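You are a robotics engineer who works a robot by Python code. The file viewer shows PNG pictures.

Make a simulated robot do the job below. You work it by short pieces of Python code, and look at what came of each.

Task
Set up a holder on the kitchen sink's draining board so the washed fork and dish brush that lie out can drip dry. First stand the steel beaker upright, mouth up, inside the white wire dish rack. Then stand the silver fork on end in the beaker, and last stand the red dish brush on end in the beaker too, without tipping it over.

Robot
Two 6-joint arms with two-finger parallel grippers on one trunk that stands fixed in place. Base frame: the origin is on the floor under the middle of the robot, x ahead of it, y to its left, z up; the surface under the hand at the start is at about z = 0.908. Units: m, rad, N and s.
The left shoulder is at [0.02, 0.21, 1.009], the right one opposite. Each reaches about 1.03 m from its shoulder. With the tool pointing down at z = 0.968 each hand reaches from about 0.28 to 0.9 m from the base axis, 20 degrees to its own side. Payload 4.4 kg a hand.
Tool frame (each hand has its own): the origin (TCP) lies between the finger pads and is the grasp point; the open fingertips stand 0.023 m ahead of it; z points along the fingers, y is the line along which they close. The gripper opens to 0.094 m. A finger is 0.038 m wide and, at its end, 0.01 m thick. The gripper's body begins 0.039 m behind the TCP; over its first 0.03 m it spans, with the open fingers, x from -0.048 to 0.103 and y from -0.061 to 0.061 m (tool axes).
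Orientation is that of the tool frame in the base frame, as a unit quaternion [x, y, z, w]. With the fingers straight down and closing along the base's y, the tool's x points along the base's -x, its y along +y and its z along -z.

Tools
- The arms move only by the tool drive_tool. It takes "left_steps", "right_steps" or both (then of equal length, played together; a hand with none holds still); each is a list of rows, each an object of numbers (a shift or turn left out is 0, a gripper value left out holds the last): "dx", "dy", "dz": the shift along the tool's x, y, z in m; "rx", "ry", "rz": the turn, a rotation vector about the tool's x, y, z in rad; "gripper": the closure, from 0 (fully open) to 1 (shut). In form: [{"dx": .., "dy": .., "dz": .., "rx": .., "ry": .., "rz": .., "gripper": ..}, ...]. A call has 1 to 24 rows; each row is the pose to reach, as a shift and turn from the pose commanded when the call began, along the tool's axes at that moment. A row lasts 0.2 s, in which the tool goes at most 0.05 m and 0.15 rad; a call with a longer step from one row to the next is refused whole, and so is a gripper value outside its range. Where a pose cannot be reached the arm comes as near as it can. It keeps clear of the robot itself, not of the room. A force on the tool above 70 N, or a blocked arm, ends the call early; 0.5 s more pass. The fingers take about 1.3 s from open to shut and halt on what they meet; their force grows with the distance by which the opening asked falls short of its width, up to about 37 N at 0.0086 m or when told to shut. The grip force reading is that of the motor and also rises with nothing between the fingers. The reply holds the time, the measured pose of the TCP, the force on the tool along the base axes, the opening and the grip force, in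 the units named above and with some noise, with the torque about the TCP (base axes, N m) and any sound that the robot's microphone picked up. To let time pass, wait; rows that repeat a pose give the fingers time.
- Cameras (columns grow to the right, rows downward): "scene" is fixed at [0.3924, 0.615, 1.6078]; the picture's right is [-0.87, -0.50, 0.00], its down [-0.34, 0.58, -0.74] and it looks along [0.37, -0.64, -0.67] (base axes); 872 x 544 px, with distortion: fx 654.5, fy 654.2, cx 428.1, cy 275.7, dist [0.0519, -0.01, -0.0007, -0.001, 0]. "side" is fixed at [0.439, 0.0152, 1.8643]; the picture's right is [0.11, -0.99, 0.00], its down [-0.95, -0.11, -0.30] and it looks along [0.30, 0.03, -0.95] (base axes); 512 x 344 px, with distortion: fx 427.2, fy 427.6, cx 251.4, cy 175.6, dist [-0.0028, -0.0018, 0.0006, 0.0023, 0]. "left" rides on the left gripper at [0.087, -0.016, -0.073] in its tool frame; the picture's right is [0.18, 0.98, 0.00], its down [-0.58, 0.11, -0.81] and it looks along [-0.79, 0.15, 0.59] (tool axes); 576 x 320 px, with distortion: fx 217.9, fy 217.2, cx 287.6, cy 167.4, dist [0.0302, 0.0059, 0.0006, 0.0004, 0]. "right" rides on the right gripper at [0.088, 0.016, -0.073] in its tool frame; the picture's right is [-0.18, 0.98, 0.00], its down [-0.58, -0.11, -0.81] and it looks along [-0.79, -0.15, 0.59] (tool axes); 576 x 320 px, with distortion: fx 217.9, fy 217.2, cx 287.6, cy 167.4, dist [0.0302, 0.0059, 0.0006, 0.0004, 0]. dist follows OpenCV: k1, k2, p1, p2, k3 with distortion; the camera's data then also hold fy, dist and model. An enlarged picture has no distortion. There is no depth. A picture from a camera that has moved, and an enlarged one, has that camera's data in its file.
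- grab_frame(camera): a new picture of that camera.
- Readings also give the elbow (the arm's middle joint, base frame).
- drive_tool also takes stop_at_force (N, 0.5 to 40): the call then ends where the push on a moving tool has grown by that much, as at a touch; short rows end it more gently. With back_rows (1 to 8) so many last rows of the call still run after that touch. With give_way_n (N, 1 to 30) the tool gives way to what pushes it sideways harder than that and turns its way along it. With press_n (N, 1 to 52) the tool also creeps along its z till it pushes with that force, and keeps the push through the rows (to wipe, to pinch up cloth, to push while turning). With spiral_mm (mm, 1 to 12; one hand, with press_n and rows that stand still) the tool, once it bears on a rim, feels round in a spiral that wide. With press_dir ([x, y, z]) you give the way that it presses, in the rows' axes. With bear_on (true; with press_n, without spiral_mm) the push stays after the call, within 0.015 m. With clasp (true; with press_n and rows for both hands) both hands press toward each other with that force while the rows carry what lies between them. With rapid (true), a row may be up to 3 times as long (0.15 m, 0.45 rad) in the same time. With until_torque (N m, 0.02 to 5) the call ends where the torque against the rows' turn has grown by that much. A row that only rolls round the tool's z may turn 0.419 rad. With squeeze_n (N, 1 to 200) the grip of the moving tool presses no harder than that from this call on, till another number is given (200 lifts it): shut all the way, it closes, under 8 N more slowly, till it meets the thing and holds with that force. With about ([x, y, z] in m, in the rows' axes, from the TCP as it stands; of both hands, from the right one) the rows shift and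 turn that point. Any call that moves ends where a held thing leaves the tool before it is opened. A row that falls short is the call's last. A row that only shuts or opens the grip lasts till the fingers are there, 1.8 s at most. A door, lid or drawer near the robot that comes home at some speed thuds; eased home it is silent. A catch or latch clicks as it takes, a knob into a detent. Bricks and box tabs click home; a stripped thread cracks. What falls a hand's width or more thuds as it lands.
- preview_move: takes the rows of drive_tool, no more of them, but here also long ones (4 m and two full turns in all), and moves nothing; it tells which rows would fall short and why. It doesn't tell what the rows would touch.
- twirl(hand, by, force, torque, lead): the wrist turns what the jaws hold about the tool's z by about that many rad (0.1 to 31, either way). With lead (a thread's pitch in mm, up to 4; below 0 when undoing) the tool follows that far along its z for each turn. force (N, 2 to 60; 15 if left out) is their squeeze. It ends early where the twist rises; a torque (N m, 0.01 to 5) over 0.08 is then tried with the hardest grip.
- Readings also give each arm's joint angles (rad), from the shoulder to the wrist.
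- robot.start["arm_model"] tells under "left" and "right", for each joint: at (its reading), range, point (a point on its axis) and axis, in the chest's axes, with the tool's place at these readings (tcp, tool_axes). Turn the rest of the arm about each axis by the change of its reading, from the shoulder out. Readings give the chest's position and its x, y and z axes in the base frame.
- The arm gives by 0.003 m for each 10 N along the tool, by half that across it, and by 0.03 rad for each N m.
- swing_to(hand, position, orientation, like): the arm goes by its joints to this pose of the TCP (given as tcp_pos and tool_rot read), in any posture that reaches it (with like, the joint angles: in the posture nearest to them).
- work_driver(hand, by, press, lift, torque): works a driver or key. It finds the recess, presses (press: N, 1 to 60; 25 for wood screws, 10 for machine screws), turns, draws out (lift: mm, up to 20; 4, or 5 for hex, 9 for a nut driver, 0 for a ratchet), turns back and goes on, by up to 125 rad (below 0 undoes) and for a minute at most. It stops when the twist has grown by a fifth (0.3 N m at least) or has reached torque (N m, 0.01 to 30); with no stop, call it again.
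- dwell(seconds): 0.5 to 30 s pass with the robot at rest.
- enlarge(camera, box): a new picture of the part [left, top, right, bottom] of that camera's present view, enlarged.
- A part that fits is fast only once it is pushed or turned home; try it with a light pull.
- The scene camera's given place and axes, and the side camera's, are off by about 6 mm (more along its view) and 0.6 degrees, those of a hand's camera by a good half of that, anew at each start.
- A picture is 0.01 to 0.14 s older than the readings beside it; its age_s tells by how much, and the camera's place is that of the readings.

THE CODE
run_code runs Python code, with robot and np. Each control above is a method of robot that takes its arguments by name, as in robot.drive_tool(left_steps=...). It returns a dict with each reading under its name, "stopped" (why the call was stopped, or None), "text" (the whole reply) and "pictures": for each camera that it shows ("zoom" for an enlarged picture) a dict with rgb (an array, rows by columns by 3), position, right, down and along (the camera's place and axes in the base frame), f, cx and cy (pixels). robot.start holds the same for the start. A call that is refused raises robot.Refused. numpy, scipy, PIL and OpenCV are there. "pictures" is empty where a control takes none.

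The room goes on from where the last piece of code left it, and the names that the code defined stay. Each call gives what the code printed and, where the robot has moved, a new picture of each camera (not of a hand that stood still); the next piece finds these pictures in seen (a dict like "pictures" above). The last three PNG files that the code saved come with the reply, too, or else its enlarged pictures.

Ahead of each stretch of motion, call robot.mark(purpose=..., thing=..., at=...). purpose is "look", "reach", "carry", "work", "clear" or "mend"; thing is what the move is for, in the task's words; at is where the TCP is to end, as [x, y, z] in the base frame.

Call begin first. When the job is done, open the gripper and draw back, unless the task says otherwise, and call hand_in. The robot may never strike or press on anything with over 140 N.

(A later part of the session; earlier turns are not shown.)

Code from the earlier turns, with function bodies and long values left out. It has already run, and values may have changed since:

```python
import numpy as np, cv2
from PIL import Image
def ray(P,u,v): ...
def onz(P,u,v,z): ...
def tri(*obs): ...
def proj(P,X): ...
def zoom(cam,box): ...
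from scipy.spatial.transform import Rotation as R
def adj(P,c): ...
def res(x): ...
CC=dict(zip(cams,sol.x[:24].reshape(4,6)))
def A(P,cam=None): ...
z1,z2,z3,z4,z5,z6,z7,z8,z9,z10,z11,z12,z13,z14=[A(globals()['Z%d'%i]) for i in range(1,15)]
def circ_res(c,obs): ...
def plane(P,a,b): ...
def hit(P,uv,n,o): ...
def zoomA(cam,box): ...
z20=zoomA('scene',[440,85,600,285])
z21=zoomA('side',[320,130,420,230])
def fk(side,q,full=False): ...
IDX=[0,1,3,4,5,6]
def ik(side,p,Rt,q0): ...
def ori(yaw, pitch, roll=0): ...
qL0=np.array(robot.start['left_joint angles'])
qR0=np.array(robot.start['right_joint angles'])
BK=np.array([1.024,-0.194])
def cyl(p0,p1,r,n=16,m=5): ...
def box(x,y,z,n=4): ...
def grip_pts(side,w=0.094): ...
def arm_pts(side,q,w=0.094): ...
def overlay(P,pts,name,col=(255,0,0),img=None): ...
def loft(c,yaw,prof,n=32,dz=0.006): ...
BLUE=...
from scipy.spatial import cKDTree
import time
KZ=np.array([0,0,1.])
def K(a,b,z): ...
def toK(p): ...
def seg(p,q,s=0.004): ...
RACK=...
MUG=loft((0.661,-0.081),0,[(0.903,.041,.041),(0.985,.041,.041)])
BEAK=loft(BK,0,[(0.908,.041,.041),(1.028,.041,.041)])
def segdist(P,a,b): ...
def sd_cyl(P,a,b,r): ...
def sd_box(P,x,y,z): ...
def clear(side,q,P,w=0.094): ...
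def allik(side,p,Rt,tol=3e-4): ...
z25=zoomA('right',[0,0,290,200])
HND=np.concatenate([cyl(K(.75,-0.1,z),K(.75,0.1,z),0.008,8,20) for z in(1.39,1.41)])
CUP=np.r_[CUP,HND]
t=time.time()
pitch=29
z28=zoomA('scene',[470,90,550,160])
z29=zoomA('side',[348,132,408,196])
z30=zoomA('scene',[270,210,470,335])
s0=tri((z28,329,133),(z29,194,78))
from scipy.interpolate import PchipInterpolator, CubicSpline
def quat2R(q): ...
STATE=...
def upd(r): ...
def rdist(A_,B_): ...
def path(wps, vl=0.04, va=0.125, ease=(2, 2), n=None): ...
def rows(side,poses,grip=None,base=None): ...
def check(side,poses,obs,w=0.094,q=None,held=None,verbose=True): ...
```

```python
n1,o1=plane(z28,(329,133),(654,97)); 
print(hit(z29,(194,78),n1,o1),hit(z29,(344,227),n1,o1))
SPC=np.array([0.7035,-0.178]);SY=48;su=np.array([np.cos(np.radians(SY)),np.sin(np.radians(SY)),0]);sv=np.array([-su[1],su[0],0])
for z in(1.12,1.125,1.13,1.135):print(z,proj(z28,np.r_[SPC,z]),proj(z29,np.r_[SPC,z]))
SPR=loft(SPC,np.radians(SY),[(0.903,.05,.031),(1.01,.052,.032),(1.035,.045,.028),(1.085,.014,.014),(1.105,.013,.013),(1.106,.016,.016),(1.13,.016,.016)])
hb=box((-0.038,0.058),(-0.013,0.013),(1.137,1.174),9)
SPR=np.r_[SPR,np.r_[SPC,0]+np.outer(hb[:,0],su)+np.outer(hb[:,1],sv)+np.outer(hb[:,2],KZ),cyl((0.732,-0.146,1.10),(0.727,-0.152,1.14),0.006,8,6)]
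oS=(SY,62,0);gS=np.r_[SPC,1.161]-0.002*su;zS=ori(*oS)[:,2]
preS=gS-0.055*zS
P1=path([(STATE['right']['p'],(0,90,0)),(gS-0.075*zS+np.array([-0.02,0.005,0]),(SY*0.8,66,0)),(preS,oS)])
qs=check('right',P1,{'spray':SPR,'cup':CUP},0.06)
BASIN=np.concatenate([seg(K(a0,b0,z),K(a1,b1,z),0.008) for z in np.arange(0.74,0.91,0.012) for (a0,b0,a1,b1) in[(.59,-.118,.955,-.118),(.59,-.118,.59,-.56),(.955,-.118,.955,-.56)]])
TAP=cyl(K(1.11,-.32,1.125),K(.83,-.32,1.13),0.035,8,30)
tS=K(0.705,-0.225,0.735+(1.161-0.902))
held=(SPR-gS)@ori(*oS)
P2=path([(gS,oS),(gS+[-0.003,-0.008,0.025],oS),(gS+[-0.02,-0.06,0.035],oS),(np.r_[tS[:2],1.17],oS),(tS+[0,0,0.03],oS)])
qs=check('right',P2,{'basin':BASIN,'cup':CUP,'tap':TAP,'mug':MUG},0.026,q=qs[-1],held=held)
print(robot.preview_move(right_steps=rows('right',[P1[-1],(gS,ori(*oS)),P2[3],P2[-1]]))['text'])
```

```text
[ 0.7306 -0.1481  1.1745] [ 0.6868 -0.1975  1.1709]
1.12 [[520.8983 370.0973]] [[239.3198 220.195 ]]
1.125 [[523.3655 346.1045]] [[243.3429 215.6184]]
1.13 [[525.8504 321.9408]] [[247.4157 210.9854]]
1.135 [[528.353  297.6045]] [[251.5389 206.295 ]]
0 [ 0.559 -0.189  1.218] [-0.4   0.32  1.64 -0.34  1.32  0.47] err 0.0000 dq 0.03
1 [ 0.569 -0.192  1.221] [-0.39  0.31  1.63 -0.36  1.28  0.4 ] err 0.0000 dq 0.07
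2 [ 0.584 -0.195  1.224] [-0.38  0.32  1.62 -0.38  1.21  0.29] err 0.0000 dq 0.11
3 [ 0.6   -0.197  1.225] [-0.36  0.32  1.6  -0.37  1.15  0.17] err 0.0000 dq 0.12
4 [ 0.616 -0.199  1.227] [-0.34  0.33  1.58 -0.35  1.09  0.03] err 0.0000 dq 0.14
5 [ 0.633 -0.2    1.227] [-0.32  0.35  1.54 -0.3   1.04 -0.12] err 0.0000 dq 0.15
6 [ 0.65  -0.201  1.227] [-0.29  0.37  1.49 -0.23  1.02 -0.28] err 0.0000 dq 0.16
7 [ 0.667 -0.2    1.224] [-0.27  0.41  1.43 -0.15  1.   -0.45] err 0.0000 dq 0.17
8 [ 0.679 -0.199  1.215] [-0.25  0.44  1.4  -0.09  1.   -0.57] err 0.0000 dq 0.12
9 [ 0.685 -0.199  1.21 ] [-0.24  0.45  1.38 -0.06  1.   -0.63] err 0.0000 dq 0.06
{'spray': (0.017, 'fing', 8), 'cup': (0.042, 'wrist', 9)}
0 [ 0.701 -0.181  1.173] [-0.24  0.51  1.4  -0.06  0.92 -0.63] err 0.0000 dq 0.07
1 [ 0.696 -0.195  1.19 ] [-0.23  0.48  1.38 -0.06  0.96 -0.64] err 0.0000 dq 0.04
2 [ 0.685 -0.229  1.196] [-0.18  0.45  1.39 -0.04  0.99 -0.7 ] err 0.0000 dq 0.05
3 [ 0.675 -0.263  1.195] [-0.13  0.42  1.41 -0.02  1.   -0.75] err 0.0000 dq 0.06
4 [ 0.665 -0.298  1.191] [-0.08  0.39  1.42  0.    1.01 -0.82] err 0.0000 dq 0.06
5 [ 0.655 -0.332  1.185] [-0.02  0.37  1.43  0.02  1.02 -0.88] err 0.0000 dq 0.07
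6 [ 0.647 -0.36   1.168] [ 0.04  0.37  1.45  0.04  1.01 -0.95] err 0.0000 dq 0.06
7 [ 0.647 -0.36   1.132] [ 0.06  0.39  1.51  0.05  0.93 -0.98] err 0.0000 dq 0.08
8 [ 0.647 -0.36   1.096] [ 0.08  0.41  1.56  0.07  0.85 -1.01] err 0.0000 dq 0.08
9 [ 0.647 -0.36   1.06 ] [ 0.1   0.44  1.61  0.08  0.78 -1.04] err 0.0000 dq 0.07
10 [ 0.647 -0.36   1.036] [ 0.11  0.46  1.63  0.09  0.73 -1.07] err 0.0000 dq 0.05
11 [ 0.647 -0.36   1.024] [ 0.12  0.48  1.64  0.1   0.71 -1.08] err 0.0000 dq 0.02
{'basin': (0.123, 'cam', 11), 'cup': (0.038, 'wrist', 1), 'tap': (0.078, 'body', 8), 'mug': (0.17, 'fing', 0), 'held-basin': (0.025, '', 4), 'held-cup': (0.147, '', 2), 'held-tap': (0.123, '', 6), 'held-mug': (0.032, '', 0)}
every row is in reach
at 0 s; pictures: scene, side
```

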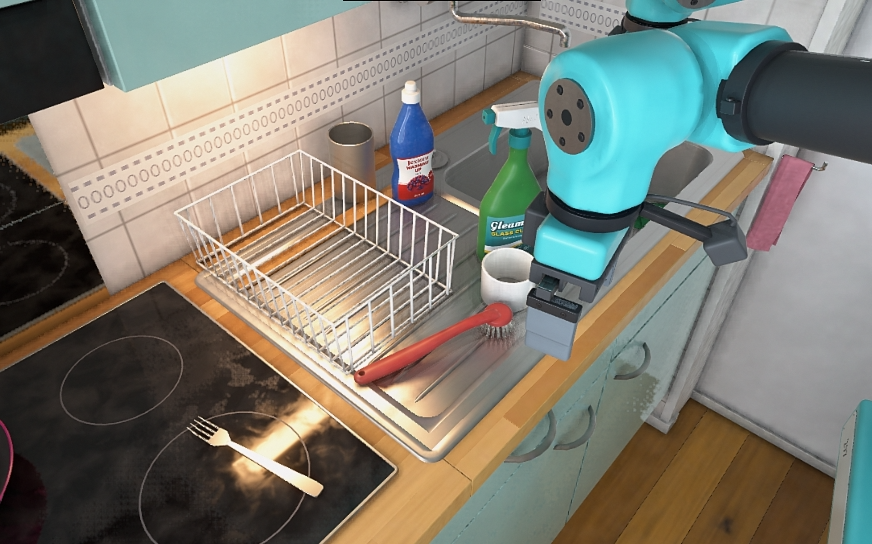

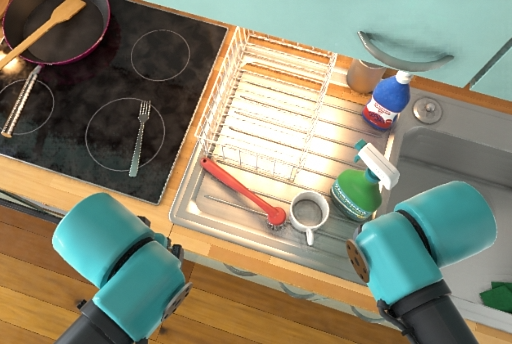

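```python
def hd(o):
    return np.array([np.cos(np.radians(o[0])),np.sin(np.radians(o[0])),0])
for oB in[(-8,27,180),(-8,29,180),(-6,31,180)]:
    gB=np.r_[BK,1.018]-0.010*hd(oB)
    W=[(tS,oS),(np.array([0.70,-0.30,1.15]),(25,50,90)),(np.array([0.88,-0.2,1.12]),(-8,35,170)),(gB-0.07*ori(*oB)[:,2],oB),(gB,oB),(gB+[-0.01,0,0.06],oB),(gB+[-0.04,0.03,0.135],oB),(K(0.86,0.225,1.155),oB),(K(0.86,0.225,1.025),oB)]
    print(oB,robot.preview_move(right_steps=rows('right',[(p,ori(*o)) for p,o in W]))['text'])
BLC=np.array([0.923,-0.2335])
for oL in[(-18,15,0),(-18,18,0),(-20,20,0)]:
    gL=np.r_[BLC,1.104]-0.003*hd(oL)
    W=[(np.array([0.7,0.0,1.2]),(-10,50,0)),(gL-0.09*ori(*oL)[:,2],oL),(gL,oL),(gL+[-0.01,0,0.05],oL),(gL+[-0.07,0.02,0.14],oL),(np.array([0.80,0.1,1.25]),(10,oL[1],0)),(np.array([0.78,0.36,1.25]),(30,oL[1],0))]
    print(oL,robot.preview_move(left_steps=rows('left',[(p,ori(*o)) for p,o in W]))['text'])
```

```text
(-8, 27, 180) right hand would fall short: row 3, 4, 5, 6, 7, 8, 9 (row 3: joint 6 at its end (1 is at the shoulder); short by 0.09 m and 0.82 rad; another posture of the arm reaches the last pose)
(-8, 29, 180) right hand would fall short: row 3, 4, 5, 6, 7, 8, 9 (row 3: joint 6 at its end (1 is at the shoulder); short by 0.09 m and 0.82 rad; another posture of the arm reaches the last pose)
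(-6, 31, 180) right hand would fall short: row 3, 4, 5, 6, 7, 8, 9 (row 3: joint 6 at its end (1 is at the shoulder); short by 0.09 m and 0.82 rad; another posture of the arm reaches the last pose)
(-18, 15, 0) left hand would fall short: row 5 (row 5: the arm would meet the other arm; short by 0.028 m and 0.0 rad; another posture of the arm reaches the last pose)
(-18, 18, 0) left hand would fall short: row 4, 5 (row 4: the arm would meet the other arm; short by 0.016 m and 0.0 rad; another posture of the arm reaches the last pose)
(-20, 20, 0) left hand would fall short: row 4, 5 (row 4: the arm would meet the other arm; short by 0.031 m and 0.0 rad; another posture of the arm reaches the last pose)
at 0 s; pictures: scene, side
```

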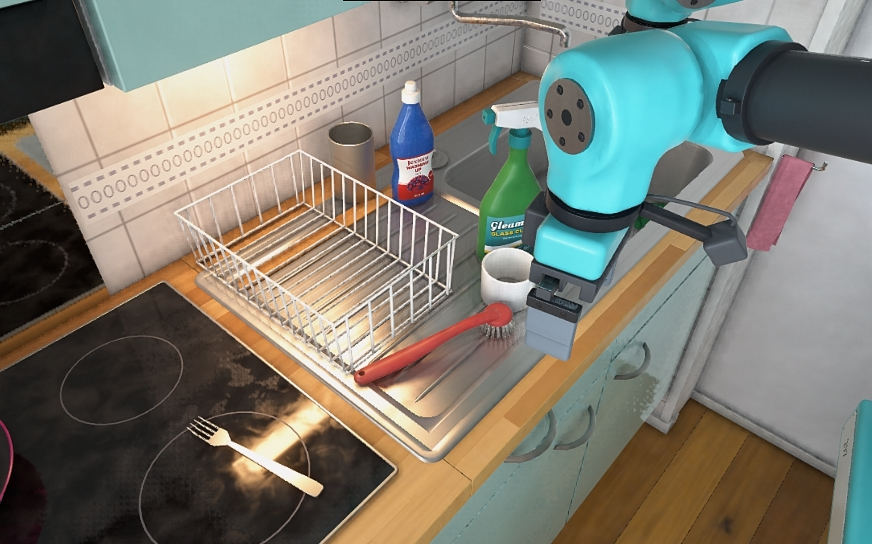

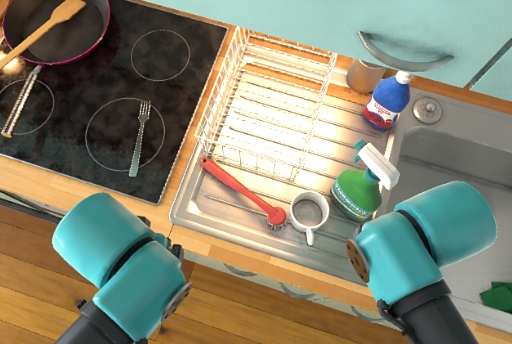

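```python
for oB in[(-8,27,-180),(-8,29,-180),(-6,31,-180),(-6,33,-180)]:
    gB=np.r_[BK,1.018]-0.010*hd(oB)
    W=[(tS,oS),(np.array([0.70,-0.30,1.15]),(25,50,-80)),(np.array([0.88,-0.2,1.12]),(-8,35,-160)),(gB-0.07*ori(*oB)[:,2],oB),(gB,oB),(gB+[-0.01,0,0.06],oB),(gB+[-0.04,0.03,0.135],oB),(K(0.86,0.225,1.155),oB),(K(0.86,0.225,1.025),oB)]
    print(oB,robot.preview_move(right_steps=rows('right',[(p,ori(*o)) for p,o in W]))['text'])
```

```text
(-8, 27, -180) every row is in reach
(-8, 29, -180) every row is in reach
(-6, 31, -180) every row is in reach
(-6, 33, -180) right hand would fall short: row 5 (row 5: the arm is stretched; short by 0.004 m and 0.0 rad; another posture of the arm reaches the last pose)
at 0 s; pictures: scene, side
```

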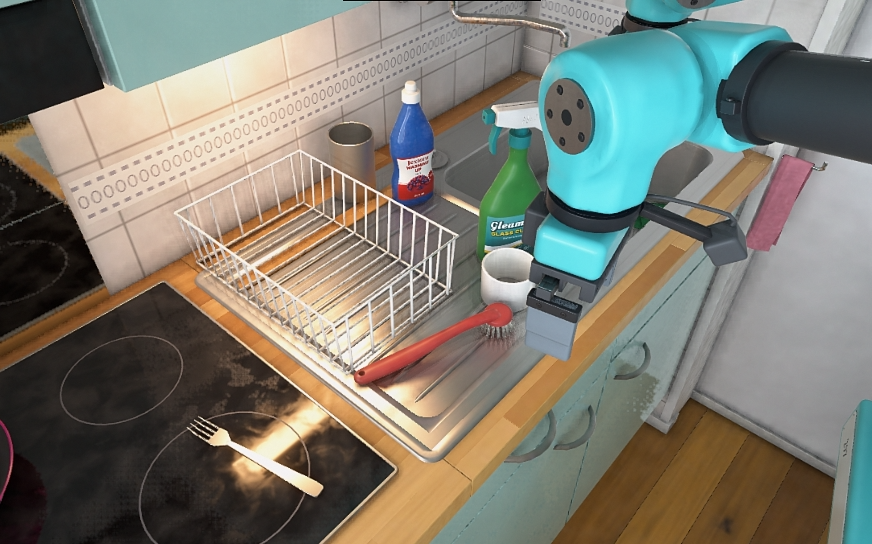

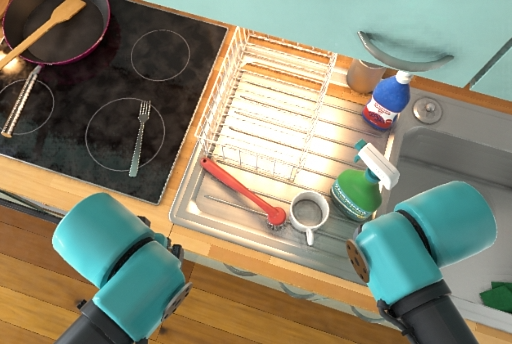

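```python
def go(side,poses,grip=None,**kw):
    r=robot.drive_tool(**{side+'_steps':rows(side,poses,grip)},**kw);upd(r)
    s=STATE[side]
    print('stopped',r['stopped'],'| t',r['time_s'],'pos',s['p'],'err',s['p']-poses[-1][0],'rot err %.3f'%rdist(s['R'],poses[-1][1]),'F',s['f'],'T',r[side+'_ft_torque'],'w',s['w'],'gf',r[side+'_grasp_force'],'q',s['q'][IDX])
    for l in r['text'].split('\n'):
        if 'sound' in l.lower() or 'heard' in l.lower():print(l)
    return r
robot.mark(purpose='reach',thing='spray bottle that blocks the way to the steel beaker',at=[float(x) for x in gS])
r=go('right',P1,0.35)
print(r['text'])
```

```text
stopped None | t 2.5 pos [ 0.6855 -0.1996  1.2087] err [ 0.0006 -0.0009 -0.0009] rot err 0.004 F [-0.7 -0.5  0.4] T [-0.02, 0.0, -0.02] w 0.061 gf 0.0 q [-0.236  0.45   1.381 -0.059  0.993 -0.634]
time_s: 2.5
left_tcp_pos: [0.4958, 0.189, 1.2179]
left_tool_rot: [0.001, 1.0, -0.001, 0.001]
left_ft_force: [0.2, -0.1, 0.4]
left_ft_torque: [0.0, -0.01, 0.01]
left_width: 0.0941
left_grasp_force: 0.0
left_joint angles: [-0.443, 0.194, 0.0, 1.801, -0.325, 1.312, 0.552]
left_elbow: [0.1406, 0.3121, 1.4531]
right_tcp_pos: [0.6855, -0.1996, 1.2087]
right_tool_rot: [-0.393, 0.887, 0.097, 0.221]
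right_ft_force: [-0.7, -0.5, 0.4]
right_ft_torque: [-0.02, 0.0, -0.02]
right_width: 0.061
right_grasp_force: 0.0
right_joint angles: [-0.236, 0.45, 0.0, 1.381, -0.059, 0.993, -0.634]
right_elbow: [0.2558, -0.2954, 1.407]
right joints allow a turn about the tool's z of: [3.665, -2.269]
chest position: [-0.0006, -0.0, 1.0098]
chest axes: [[1.0, 0.0, 0.0], [0.0, 1.0, 0.0], [0.0, 0.0, 1.0]]
at 2 s; pictures: scene, right, side
```

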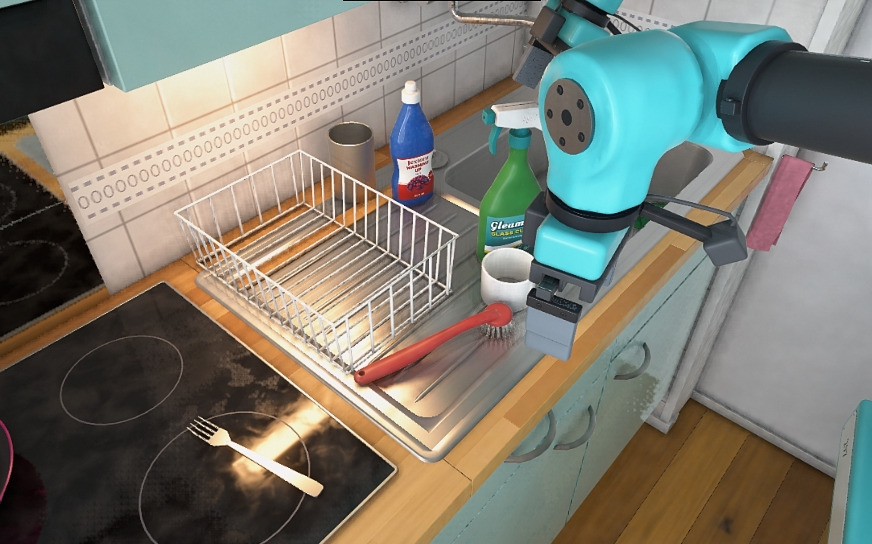

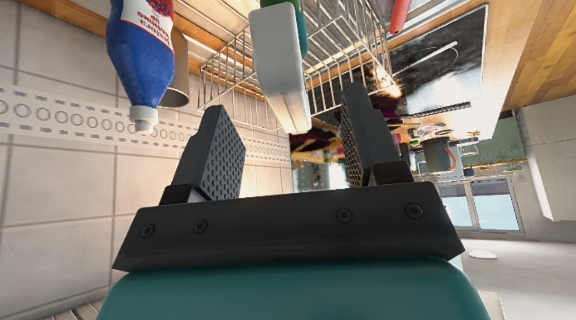

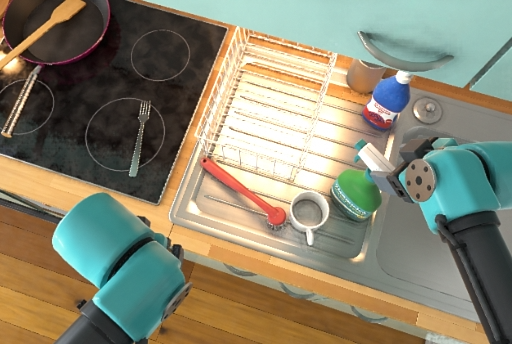

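```python
R0={s:quat2R(robot.start[s+'_tool_rot']) for s in('left','right')}
HC={s:np.r_[R0[s].T@CC[s][:3],R0[s].T@CC[s][3:]] for s in('left','right')}
def H(P,side,k=1.0):
    Rt=STATE[side]['R'];c=HC[side]*k
    Q=adj(P,np.r_[Rt@c[:3],Rt@c[3:]]);Q['cam']=side;return Q
def zoomH(side,box):return H(zoom(side,box),side)
h1=zoomH('right',[170,0,420,140])
def lines(P,segs,name,col=(255,0,0),img=None):
    im=P['rgb'].copy() if img is None else img
    for a,b in segs:
        uv=proj(P,np.linspace(a,b,12));cv2.polylines(im,[np.round(uv*16).astype(np.int32)],False,col,1,cv2.LINE_AA,4)
    if name:Image.fromarray(im).save(name)
    return im
def fingsegs(side,w=None):
    s=STATE[side];w=s['w'] if w is None else w;T=lambda v:s['p']+s['R']@np.array(v);o=[]
    for y in(w/2,-w/2):
        c=[(0.019,y,-0.03),(0.019,y,0.023),(-0.019,y,0.023),(-0.019,y,-0.03)]
        o+=[(T(c[i]),T(c[i+1])) for i in range(3)]
    return o
c=np.r_[SPC,0]
sg=[(np.array([0.7306,-0.1481,1.1745]),np.array([0.6868,-0.1975,1.1709])),(c+KZ*0.95,c+KZ*1.17)]+fingsegs('right')
sg+=[(c-0.036*su+sv*k+KZ*1.125,c-0.034*su+sv*k+KZ*1.165) for k in(-0.0125,0.0125)]
lines(h1,sg,'o1.png')
h2=zoomH('right',[80,0,240,140])
overlay(h2,np.r_[BLUE[::3],BEAK[-32:]],'o2.png');
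```

```text
at 2 s; pictures: o1.png, o2.png
```

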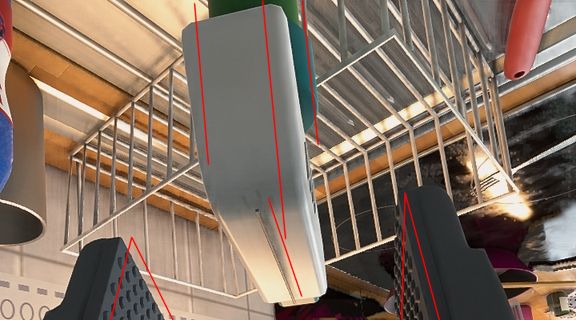

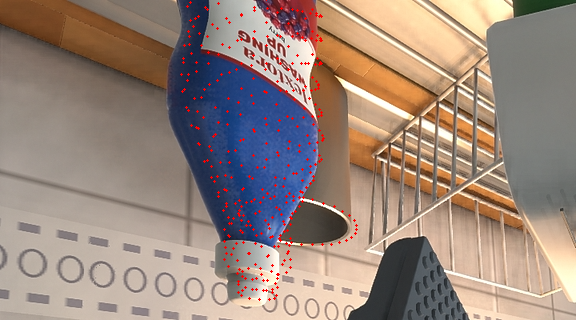

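```python
gS=gS-0.001*sv
P=path([(STATE['right']['p'],oS),(gS,oS)],vl=0.02,ease=(1,2))
r=go('right',P,0.52)
r=go('right',[P[-1]],1.0)
```

```text
stopped None | t 3.9 pos [ 0.702  -0.1806  1.1617] err [-0.0009 -0.0004  0.0007] rot err 0.006 F [-0.5 -0.9 -0.3] T [0.0, -0.01, -0.01] w 0.045 gf 0.1 q [-0.23   0.513  1.412 -0.058  0.902 -0.644]
stopped None | t 4.6 pos [ 0.7034 -0.1809  1.1649] err [ 0.0005 -0.0007  0.0039] rot err 0.010 F [-1.6 -1.1  6.9] T [0.0, -0.04, 0.01] w 0.0241 gf 37.2 q [-0.229  0.513  1.405 -0.052  0.908 -0.637]
at 5 s; pictures: scene, right, side
```

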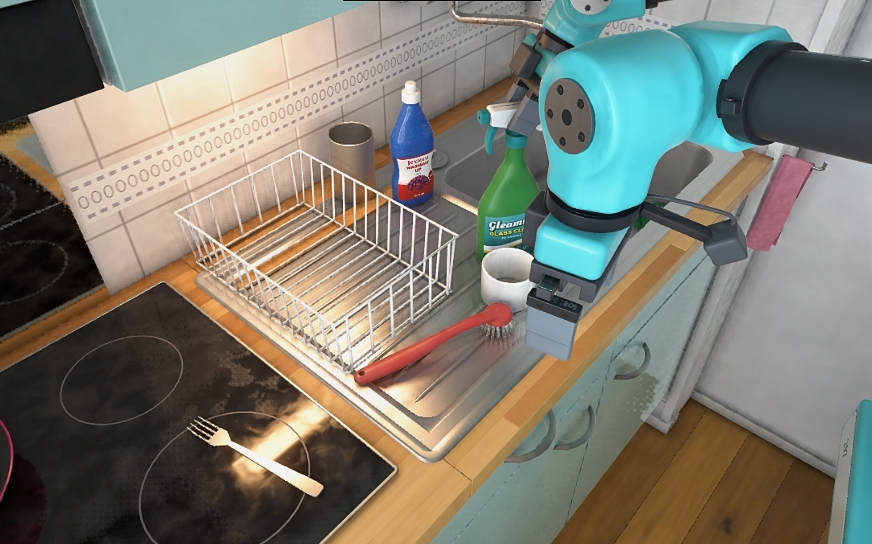

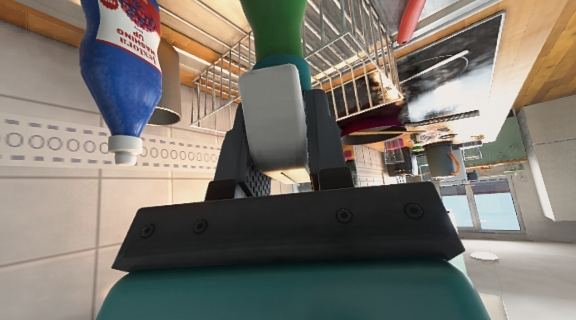

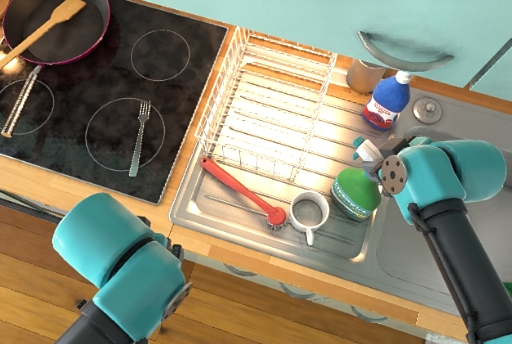

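```python
CMD={'right':(gS.copy(),ori(*oS)),'left':(np.array(robot.start['left_tcp_pos']),R0['left'])}
def go(side,poses,grip=None,sync=False,**kw):
    if sync: CMD[side]=(STATE[side]['p'].copy(),STATE[side]['R'].copy())
    r=robot.drive_tool(**{side+'_steps':rows(side,poses,grip,CMD[side])},**kw);upd(r)
    s=STATE[side]
    CMD[side]=(poses[-1][0].copy(),poses[-1][1].copy()) if not r['stopped'] else (s['p'].copy(),s['R'].copy())
    print('stopped',r['stopped'],'| t',r['time_s'],'pos',s['p'],'err',s['p']-poses[-1][0],'rot err',R.from_matrix(s['R']@poses[-1][1].T).as_rotvec(),'F',s['f'],'T',r[side+'_ft_torque'],'w',s['w'],'gf',r[side+'_grasp_force'],'q',s['q'][IDX])
    for l in r['text'].split('\n'):
        if not l.startswith(('left_','right_','chest','time_s','right joints','left joints')):print('  >',l)
    return r
spray_home=(STATE['right']['p'].copy(),STATE['right']['R'].copy())
robot.mark(purpose='carry',thing='spray bottle, set aside in the sink for a moment',at=[float(x) for x in tS])
P2=path([(gS,oS),(gS+[-0.002,-0.005,0.028],oS),(gS+[-0.02,-0.06,0.04],oS),(np.r_[tS[:2]+[0.004,0.015],1.17],oS),(tS+[0,0,0.035],oS)],vl=0.035)
r=go('right',P2)
```

```text
stopped stopped in row 10 (right hand): the held thing left the tool; the commanded pose is now the measured one | t 7.0 pos [ 0.6477 -0.3565  1.1126] err [0.0011 0.0034 0.0836] rot err [ 0.0049  0.0046 -0.0038] F [-0.4  0.7 -1.1] T [-0.01, 0.0, 0.03] w 0.0 gf 27.0 q [ 0.065  0.4    1.538  0.066  0.892 -0.99 ]
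  > stopped in row 10 (right hand): the held thing left the tool; the commanded pose is now the measured one
at 7 s; pictures: scene, right, side
```

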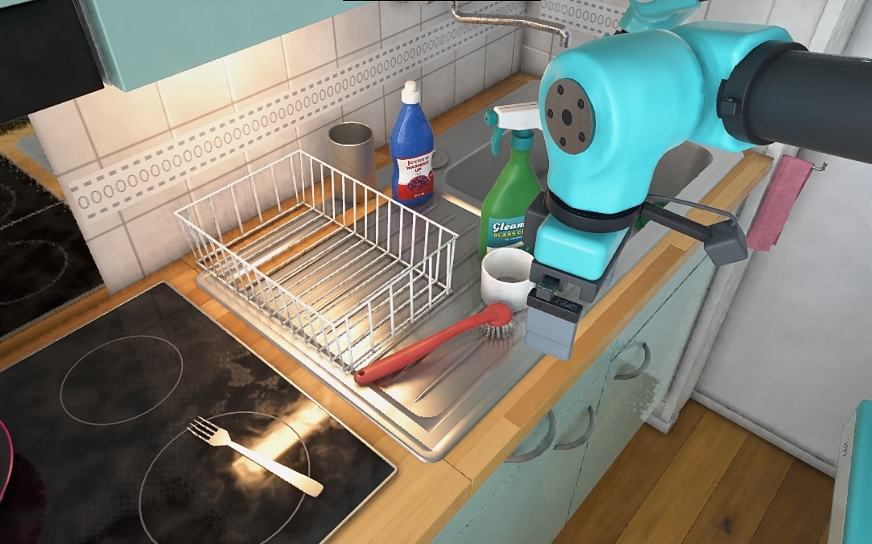

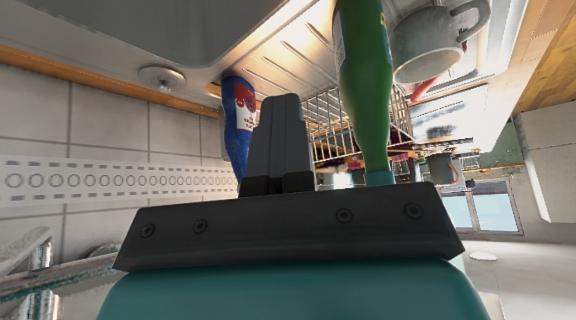

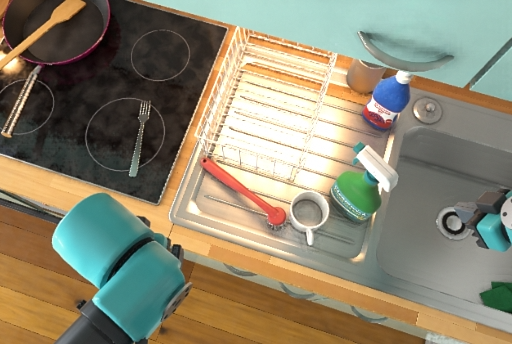

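```python
import os
print(sorted(os.listdir('.')))
print(r['text'])
y1=zoomA('scene',[440,85,600,285])
y2=zoomA('side',[320,130,420,230])
y3=zoomH('right',[300,0,460,200])
```

```text
['.link', '.mark', '.new', '.shown', 'now.json', 'o1.png', 'o2.png', 'o3.png', 'pics', 'printed.txt']
time_s: 7.0
left_tcp_pos: [0.4962, 0.1887, 1.2176]
left_tool_rot: [0.001, 1.0, -0.001, 0.0]
left_ft_force: [0.4, -0.6, -0.3]
left_ft_torque: [-0.04, 0.04, 0.03]
left_width: 0.0941
left_grasp_force: 0.1
left_joint angles: [-0.443, 0.195, 0.0, 1.801, -0.325, 1.312, 0.552]
left_elbow: [0.1364, 0.3096, 1.4472]
right_tcp_pos: [0.6477, -0.3565, 1.1126]
right_tool_rot: [-0.392, 0.887, 0.101, 0.22]
right_ft_force: [-0.4, 0.7, -1.1]
right_ft_torque: [-0.01, 0.0, 0.03]
right_width: 0.0
right_grasp_force: 27.0
right_joint angles: [0.065, 0.4, 0.0, 1.538, 0.066, 0.892, -0.99]
right_elbow: [0.2391, -0.366, 1.3922]
right joints allow a turn about the tool's z of: [4.014, -1.92]
chest position: [-0.0004, -0.0, 1.0098]
chest axes: [[1.0, -0.0001, -0.0001], [0.0001, 1.0, -0.0001], [0.0001, 0.0001, 1.0]]
stopped in row 10 (right hand): the held thing left the tool; the commanded pose is now the measured one
at 7 s; pictures: 055_zoom.png, 056_zoom.png, 057_zoom.png
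```

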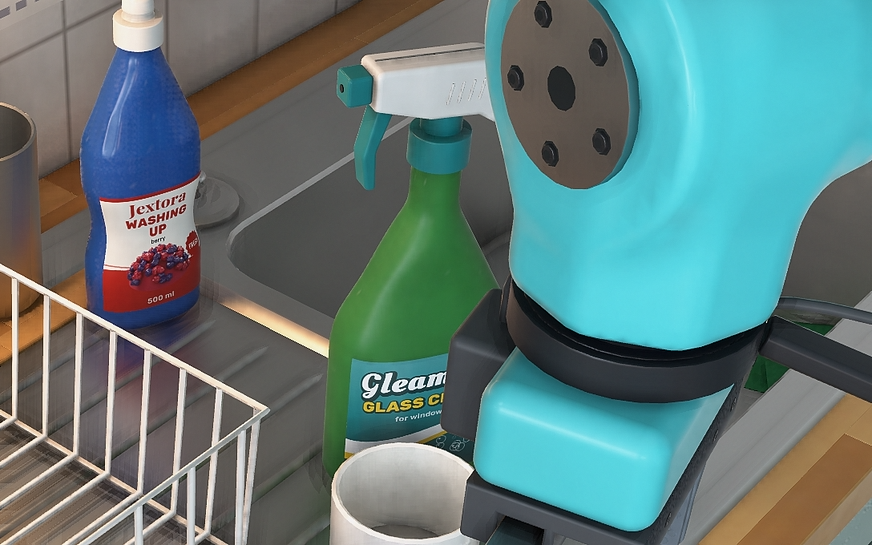

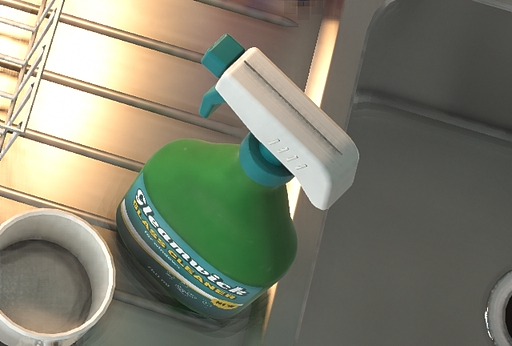

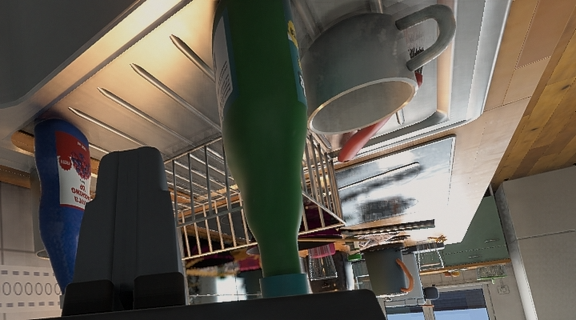

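```python
fs=sorted(os.listdir('pics'));print(fs[-24:])
```

```text
['049_zoom.json', '049_zoom.png', '052_left.json', '052_left.png', '052_right.json', '052_right.png', '052_scene.json', '052_scene.png', '052_side.json', '052_side.png', '054_left.json', '054_left.png', '054_right.json', '054_right.png', '054_scene.json', '054_scene.png', '054_side.json', '054_side.png', '055_zoom.json', '055_zoom.png', '056_zoom.json', '056_zoom.png', '057_zoom.json', '057_zoom.png']
at 7 s; pictures: none, as the robot has not moved
```

```python
a=Image.open('pics/052_right.png').crop((200,0,380,220)).resize((720,880),Image.LANCZOS)
a=Image.fromarray((255*(np.array(a.convert('RGB'))/255.)**0.6).astype(np.uint8));a.save('o1.png')
b=Image.open('pics/052_scene.png').crop((460,50,560,200)).resize((600,900),Image.LANCZOS);b.save('o2.png')
```

```text
at 7 s; pictures: o1.png, o2.png
```

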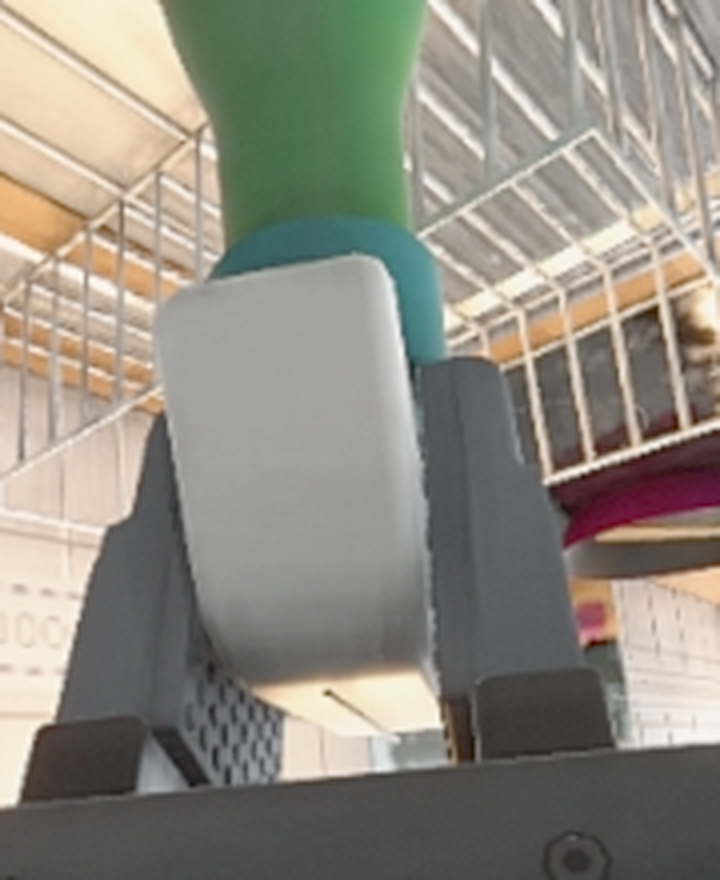

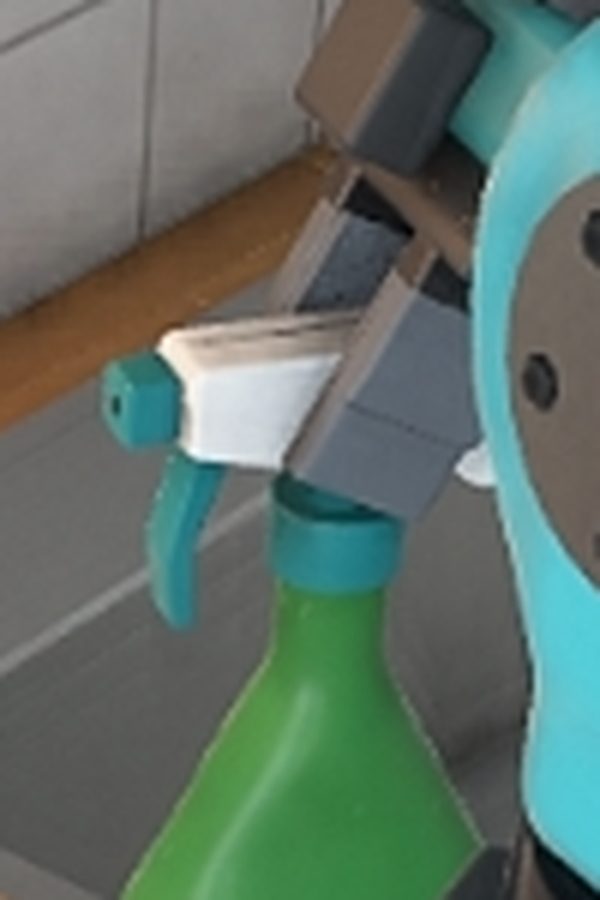

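```python
d=tri((y1,342,88),(y2,215,48))[0]-tri((z20,338,87),(z21,214,44))[0];print('shift',d)
SPC2=SPC+d[:2]-0.001*sv[:2]
SPR2=SPR+np.r_[SPC2-SPC,0]
oS2=(SY,82,0);gS2=np.r_[SPC2,1.139]-0.002*su
P3=path([(STATE['right']['p'],oS),(gS2-0.10*su-0.012*sv+[0,0,0.008],(SY,76,0)),(gS2-0.05*su+[0,0,0.010],(SY,81,0)),(gS2-0.012*su+[0,0,0.006],oS2),(gS2,oS2)],vl=0.03,ease=(2,3))
qs=check('right',P3,{'spray':SPR2,'cup':CUP,'tap':TAP},0.06)
P4=path([(gS2,oS2),(gS2+[0,0,0.022],oS2)],vl=0.01)
qs=check('right',P4,{'cup':CUP},0.03,q=qs[-1])
```

```text
shift [-0.002  -0.0007 -0.0003]
0 [ 0.647 -0.349  1.117] [ 0.04  0.4   1.55  0.02  0.89 -0.95] err 0.0000 dq 0.04
1 [ 0.645 -0.333  1.125] [ 0.    0.39  1.55 -0.04  0.92 -0.87] err 0.0000 dq 0.08
2 [ 0.643 -0.308  1.136] [-0.06  0.4   1.56 -0.12  0.97 -0.76] err 0.0000 dq 0.11
3 [ 0.643 -0.282  1.144] [-0.12  0.41  1.55 -0.18  1.02 -0.67] err 0.0000 dq 0.09
4 [ 0.644 -0.255  1.148] [-0.18  0.43  1.54 -0.23  1.06 -0.59] err 0.0000 dq 0.08
5 [ 0.658 -0.231  1.149] [-0.22  0.48  1.48 -0.26  1.12 -0.53] err 0.0000 dq 0.06
6 [ 0.674 -0.209  1.149] [-0.25  0.53  1.41 -0.28  1.17 -0.5 ] err 0.0000 dq 0.07
7 [ 0.688 -0.195  1.146] [-0.26  0.58  1.36 -0.28  1.19 -0.49] err 0.0000 dq 0.05
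8 [ 0.697 -0.185  1.143] [-0.27  0.6   1.33 -0.28  1.2  -0.48] err 0.0000 dq 0.03
9 [ 0.701 -0.181  1.139] [-0.27  0.62  1.32 -0.28  1.19 -0.48] err 0.0000 dq 0.01
{'spray': (0.001, 'body', 9), 'cup': (0.026, 'wrist', 9), 'tap': (0.088, 'body', 0)}
0 [ 0.701 -0.181  1.141] [-0.27  0.62  1.31 -0.28  1.2  -0.48] err 0.0000 dq 0.01
1 [ 0.701 -0.181  1.146] [-0.27  0.61  1.3  -0.28  1.21 -0.48] err 0.0000 dq 0.01
2 [ 0.701 -0.181  1.154] [-0.28  0.61  1.29 -0.28  1.23 -0.48] err 0.0000 dq 0.02
3 [ 0.701 -0.181  1.159] [-0.28  0.61  1.28 -0.28  1.24 -0.48] err 0.0000 dq 0.01
4 [ 0.701 -0.181  1.161] [-0.28  0.61  1.27 -0.28  1.25 -0.49] err 0.0000 dq 0.01
{'cup': (0.01, 'wrist', 4)}
at 7 s; pictures: none, as the robot has not moved
```

```python
hp=[onz(z10,u,v,1.403) for u,v in[(207,66),(222,92),(255,118),(300,133),(350,132),(392,116)]]
print([np.round(toK(p),3) for p in hp])
HND=np.concatenate([cyl(hp[i],hp[i+1],0.009,10,6) for i in range(5)])
CUP=np.r_[CUP[:-320],HND]
oS2=(SY,80,0);gS2=np.r_[SPC2,1.140]-0.002*su
P3=path([(STATE['right']['p'],oS),(gS2-0.10*su-0.012*sv+[0,0,0.008],(SY,75,0)),(gS2-0.05*su+[0,0,0.010],(SY,79,0)),(gS2-0.012*su+[0,0,0.006],oS2),(gS2,oS2)],vl=0.024,ease=(3,3))
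qs=check('right',P3,{'spray':SPR2,'cup':CUP,'tap':TAP},0.06,verbose=False)
P4=path([(gS2,oS2),(gS2+[0,0,0.022],oS2)],vl=0.01)
check('right',P4,{'cup':CUP},0.03,q=qs[-1],verbose=False)
print(len(P3))
robot.mark(purpose='mend',thing='spray bottle: grip it anew by the collar',at=[float(x) for x in gS2])
r=go('right',P3,0.35)
```

```text
[array([0.788, 0.077, 1.403]), array([0.773, 0.064, 1.403]), array([0.761, 0.04 , 1.403]), array([0.759, 0.012, 1.403]), array([ 0.769, -0.018,  1.403]), array([ 0.788, -0.04 ,  1.403])]
{'spray': (0.001, 'body', 11), 'cup': (0.029, 'wrist', 11), 'tap': (0.086, 'body', 0)}
{'cup': (0.02, 'wrist', 3)}
12
stopped None | t 10.0 pos [ 0.7018 -0.1791  1.142 ] err [0.0009 0.0017 0.002 ] rot err [0.0047 0.0011 0.0045] F [ 0.6 -0.6 -0.3] T [0.01, -0.01, 0.0] w 0.0613 gf 0.1 q [-0.269  0.604  1.326 -0.257  1.168 -0.494]
at 10 s; pictures: scene, right, side
```

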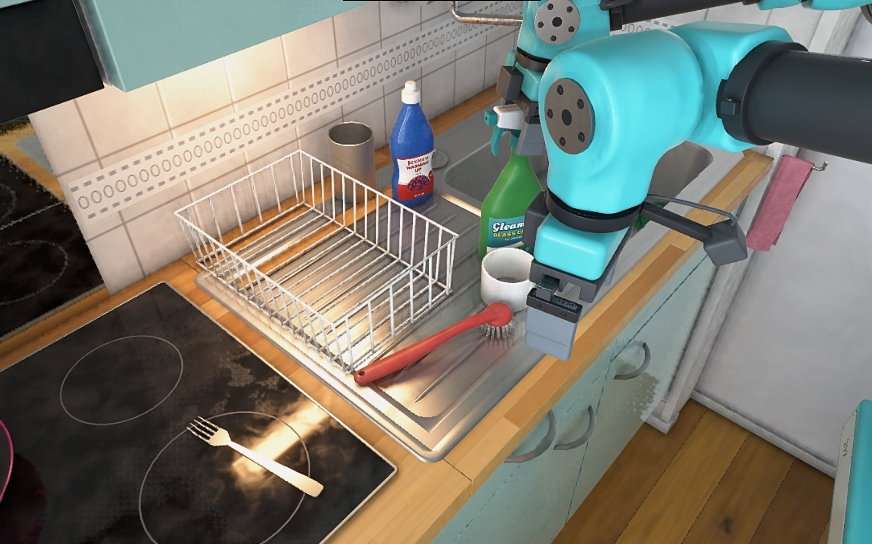

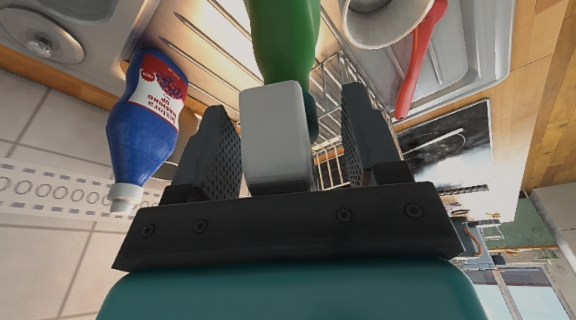

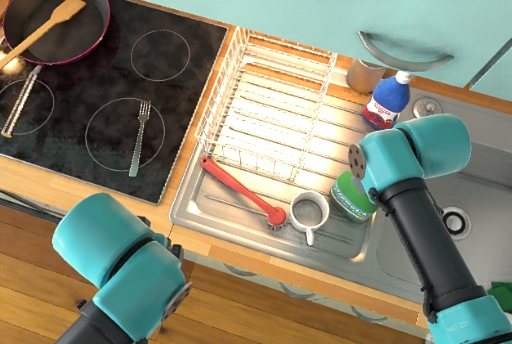

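```python
y4=zoomA('scene',[470,75,560,175])
y5=zoomH('right',[190,50,390,210])
```

```text
at 10 s; pictures: 060_zoom.png, 061_zoom.png
```

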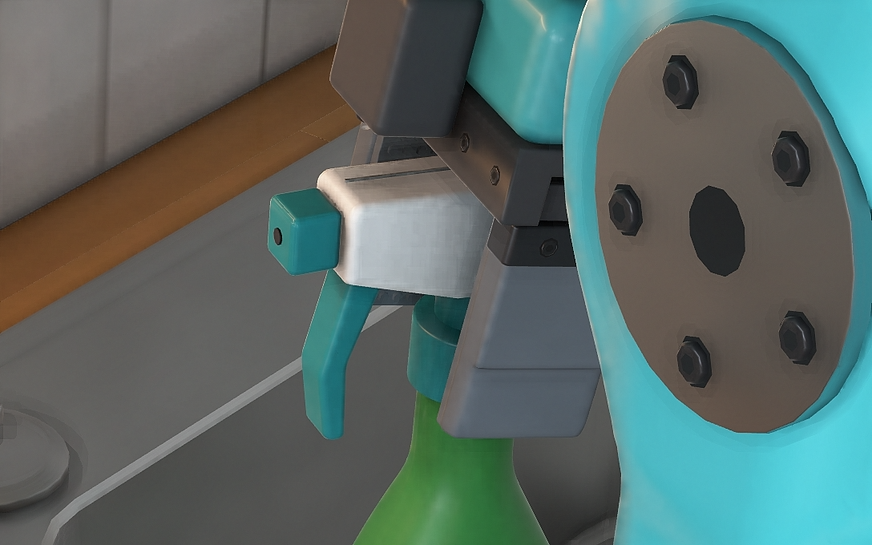

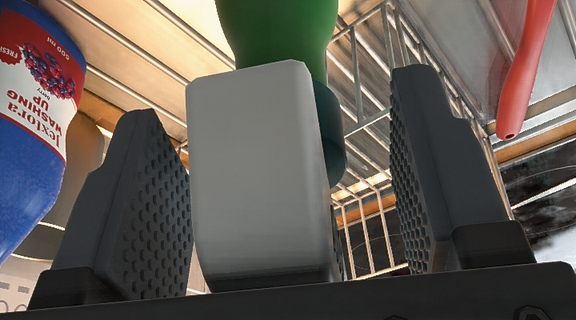

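```python
g2=gS2+[0,0,-0.003]-0.001*sv
r=go('right',[(g2,ori(*oS2))]*2,[0.5,0.55])
r=go('right',[(g2,ori(*oS2))],1.0)
```

```text
stopped None | t 10.7 pos [ 0.7027 -0.1793  1.1391] err [0.001  0.0022 0.0021] rot err [0.0049 0.0011 0.0027] F [-0.2 -0.1 -0.2] T [0.0, -0.02, 0.02] w 0.0421 gf 0.0 q [-0.267  0.607  1.326 -0.258  1.162 -0.496]
stopped None | t 11.5 pos [ 0.7026 -0.1791  1.1394] err [0.0009 0.0024 0.0024] rot err [0.0047 0.0011 0.0045] F [0.4 1.1 0.8] T [0.03, 0.01, -0.01] w 0.0329 gf 37.2 q [-0.267  0.607  1.326 -0.257  1.162 -0.496]
at 12 s; pictures: scene, right, side
```

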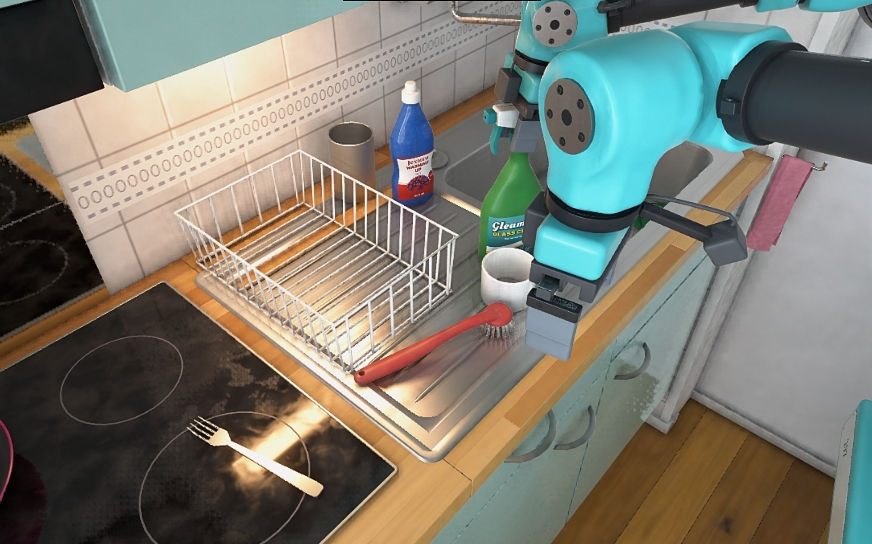

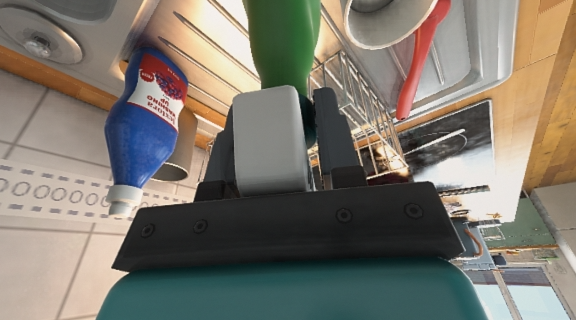

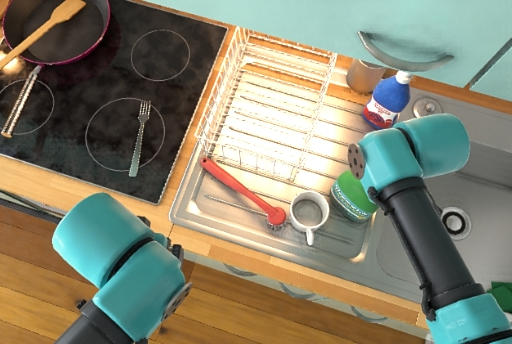

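```python
spray_home=(STATE['right']['p'].copy(),STATE['right']['R'].copy());spray_cmd=g2.copy()
y6=zoomH('right',[190,0,390,210])
tS2=K(0.705,-0.225,0.735+(1.139-0.902))
robot.mark(purpose='carry',thing='spray bottle, set aside in the sink for a moment',at=[float(x) for x in tS2])
P4=path([(g2,oS2),(g2+[0,0,0.022],oS2)],vl=0.010,ease=(1,1))
r=go('right',P4)
y7=zoomH('right',[190,0,390,210])
```

```text
stopped None | t 12.7 pos [ 0.7009 -0.1818  1.1613] err [-0.0008 -0.0003  0.0023] rot err [0.0049 0.0011 0.0027] F [ 0.1  1.4 -6.8] T [-0.01, -0.05, -0.01] w 0.0329 gf 36.2 q [-0.276  0.599  1.286 -0.253  1.211 -0.501]
at 13 s; pictures: scene, right, side, 065_zoom.png, 067_zoom.png
```

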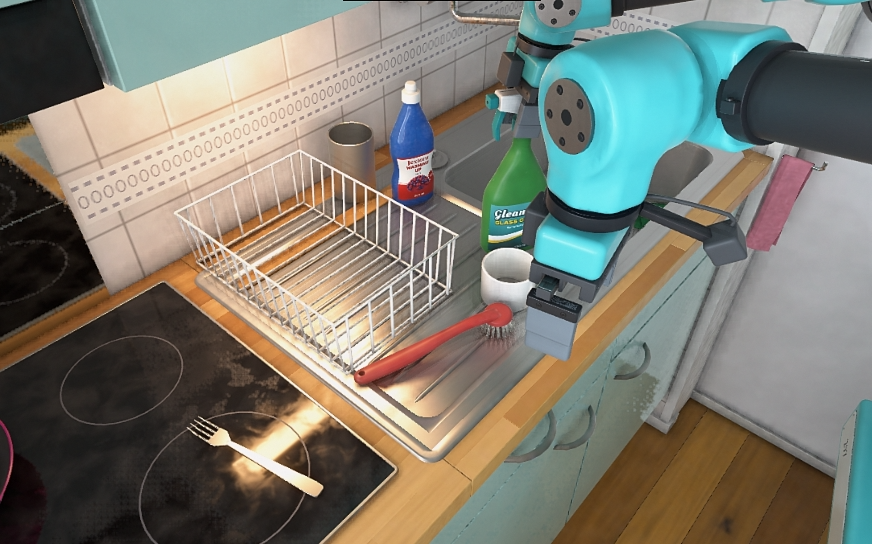

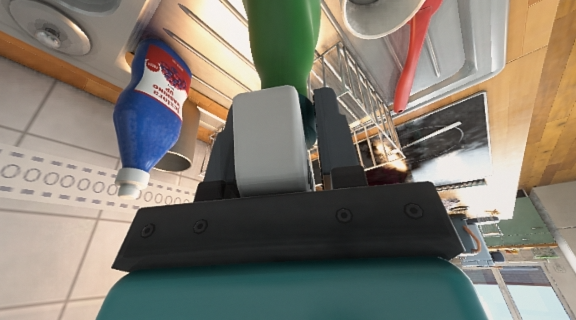

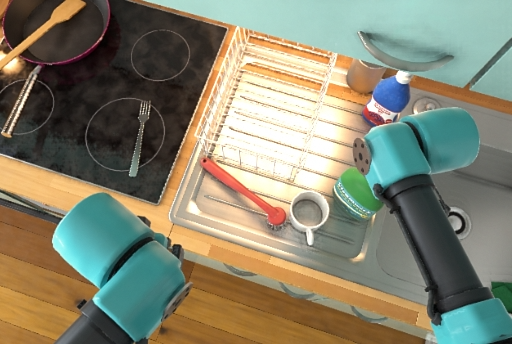

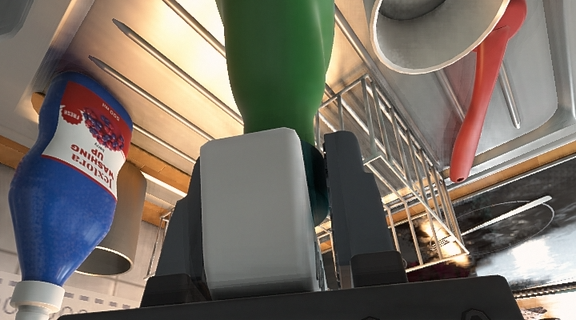

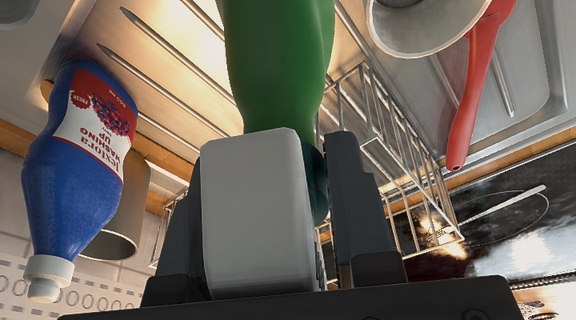

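```python
SDp=dict(seen['side']);SDp['cam']='side';SDp=A(SDp)
dr=tri((SDp,454.5,221.5),(z25,313,103));print('drain',toK(dr[0]),dr[1])
p0=CMD['right'][0]
P5=path([(p0,oS2),(p0+[-0.018,-0.055,0.006],oS2),(np.r_[tS2[:2]+[0.005,0.017],1.145],oS2),(np.r_[tS2[:2],1.08],oS2),(tS2+[0,0,0.028],oS2)],vl=0.028,ease=(3,3))
held=(SPR2-gS2)@ori(*oS2)
check('right',P5,{'basin':BASIN,'cup':CUP,'tap':TAP,'mug':MUG},0.033,held=held,verbose=False)
if abs(dr[0][2]-0.735)<0.015: r=go('right',P5)
```

```text
drain [ 0.8166 -0.3522  0.7111] [0.0037, 0.0037]
{'basin': (0.104, 'fing', 14), 'cup': (0.02, 'wrist', 0), 'tap': (0.078, 'body', 9), 'mug': (0.164, 'fing', 0), 'held-basin': (0.015, '', 5), 'held-cup': (0.157, '', 2), 'held-tap': (0.126, '', 9), 'held-mug': (0.037, '', 0)}
at 13 s; pictures: none, as the robot has not moved
```

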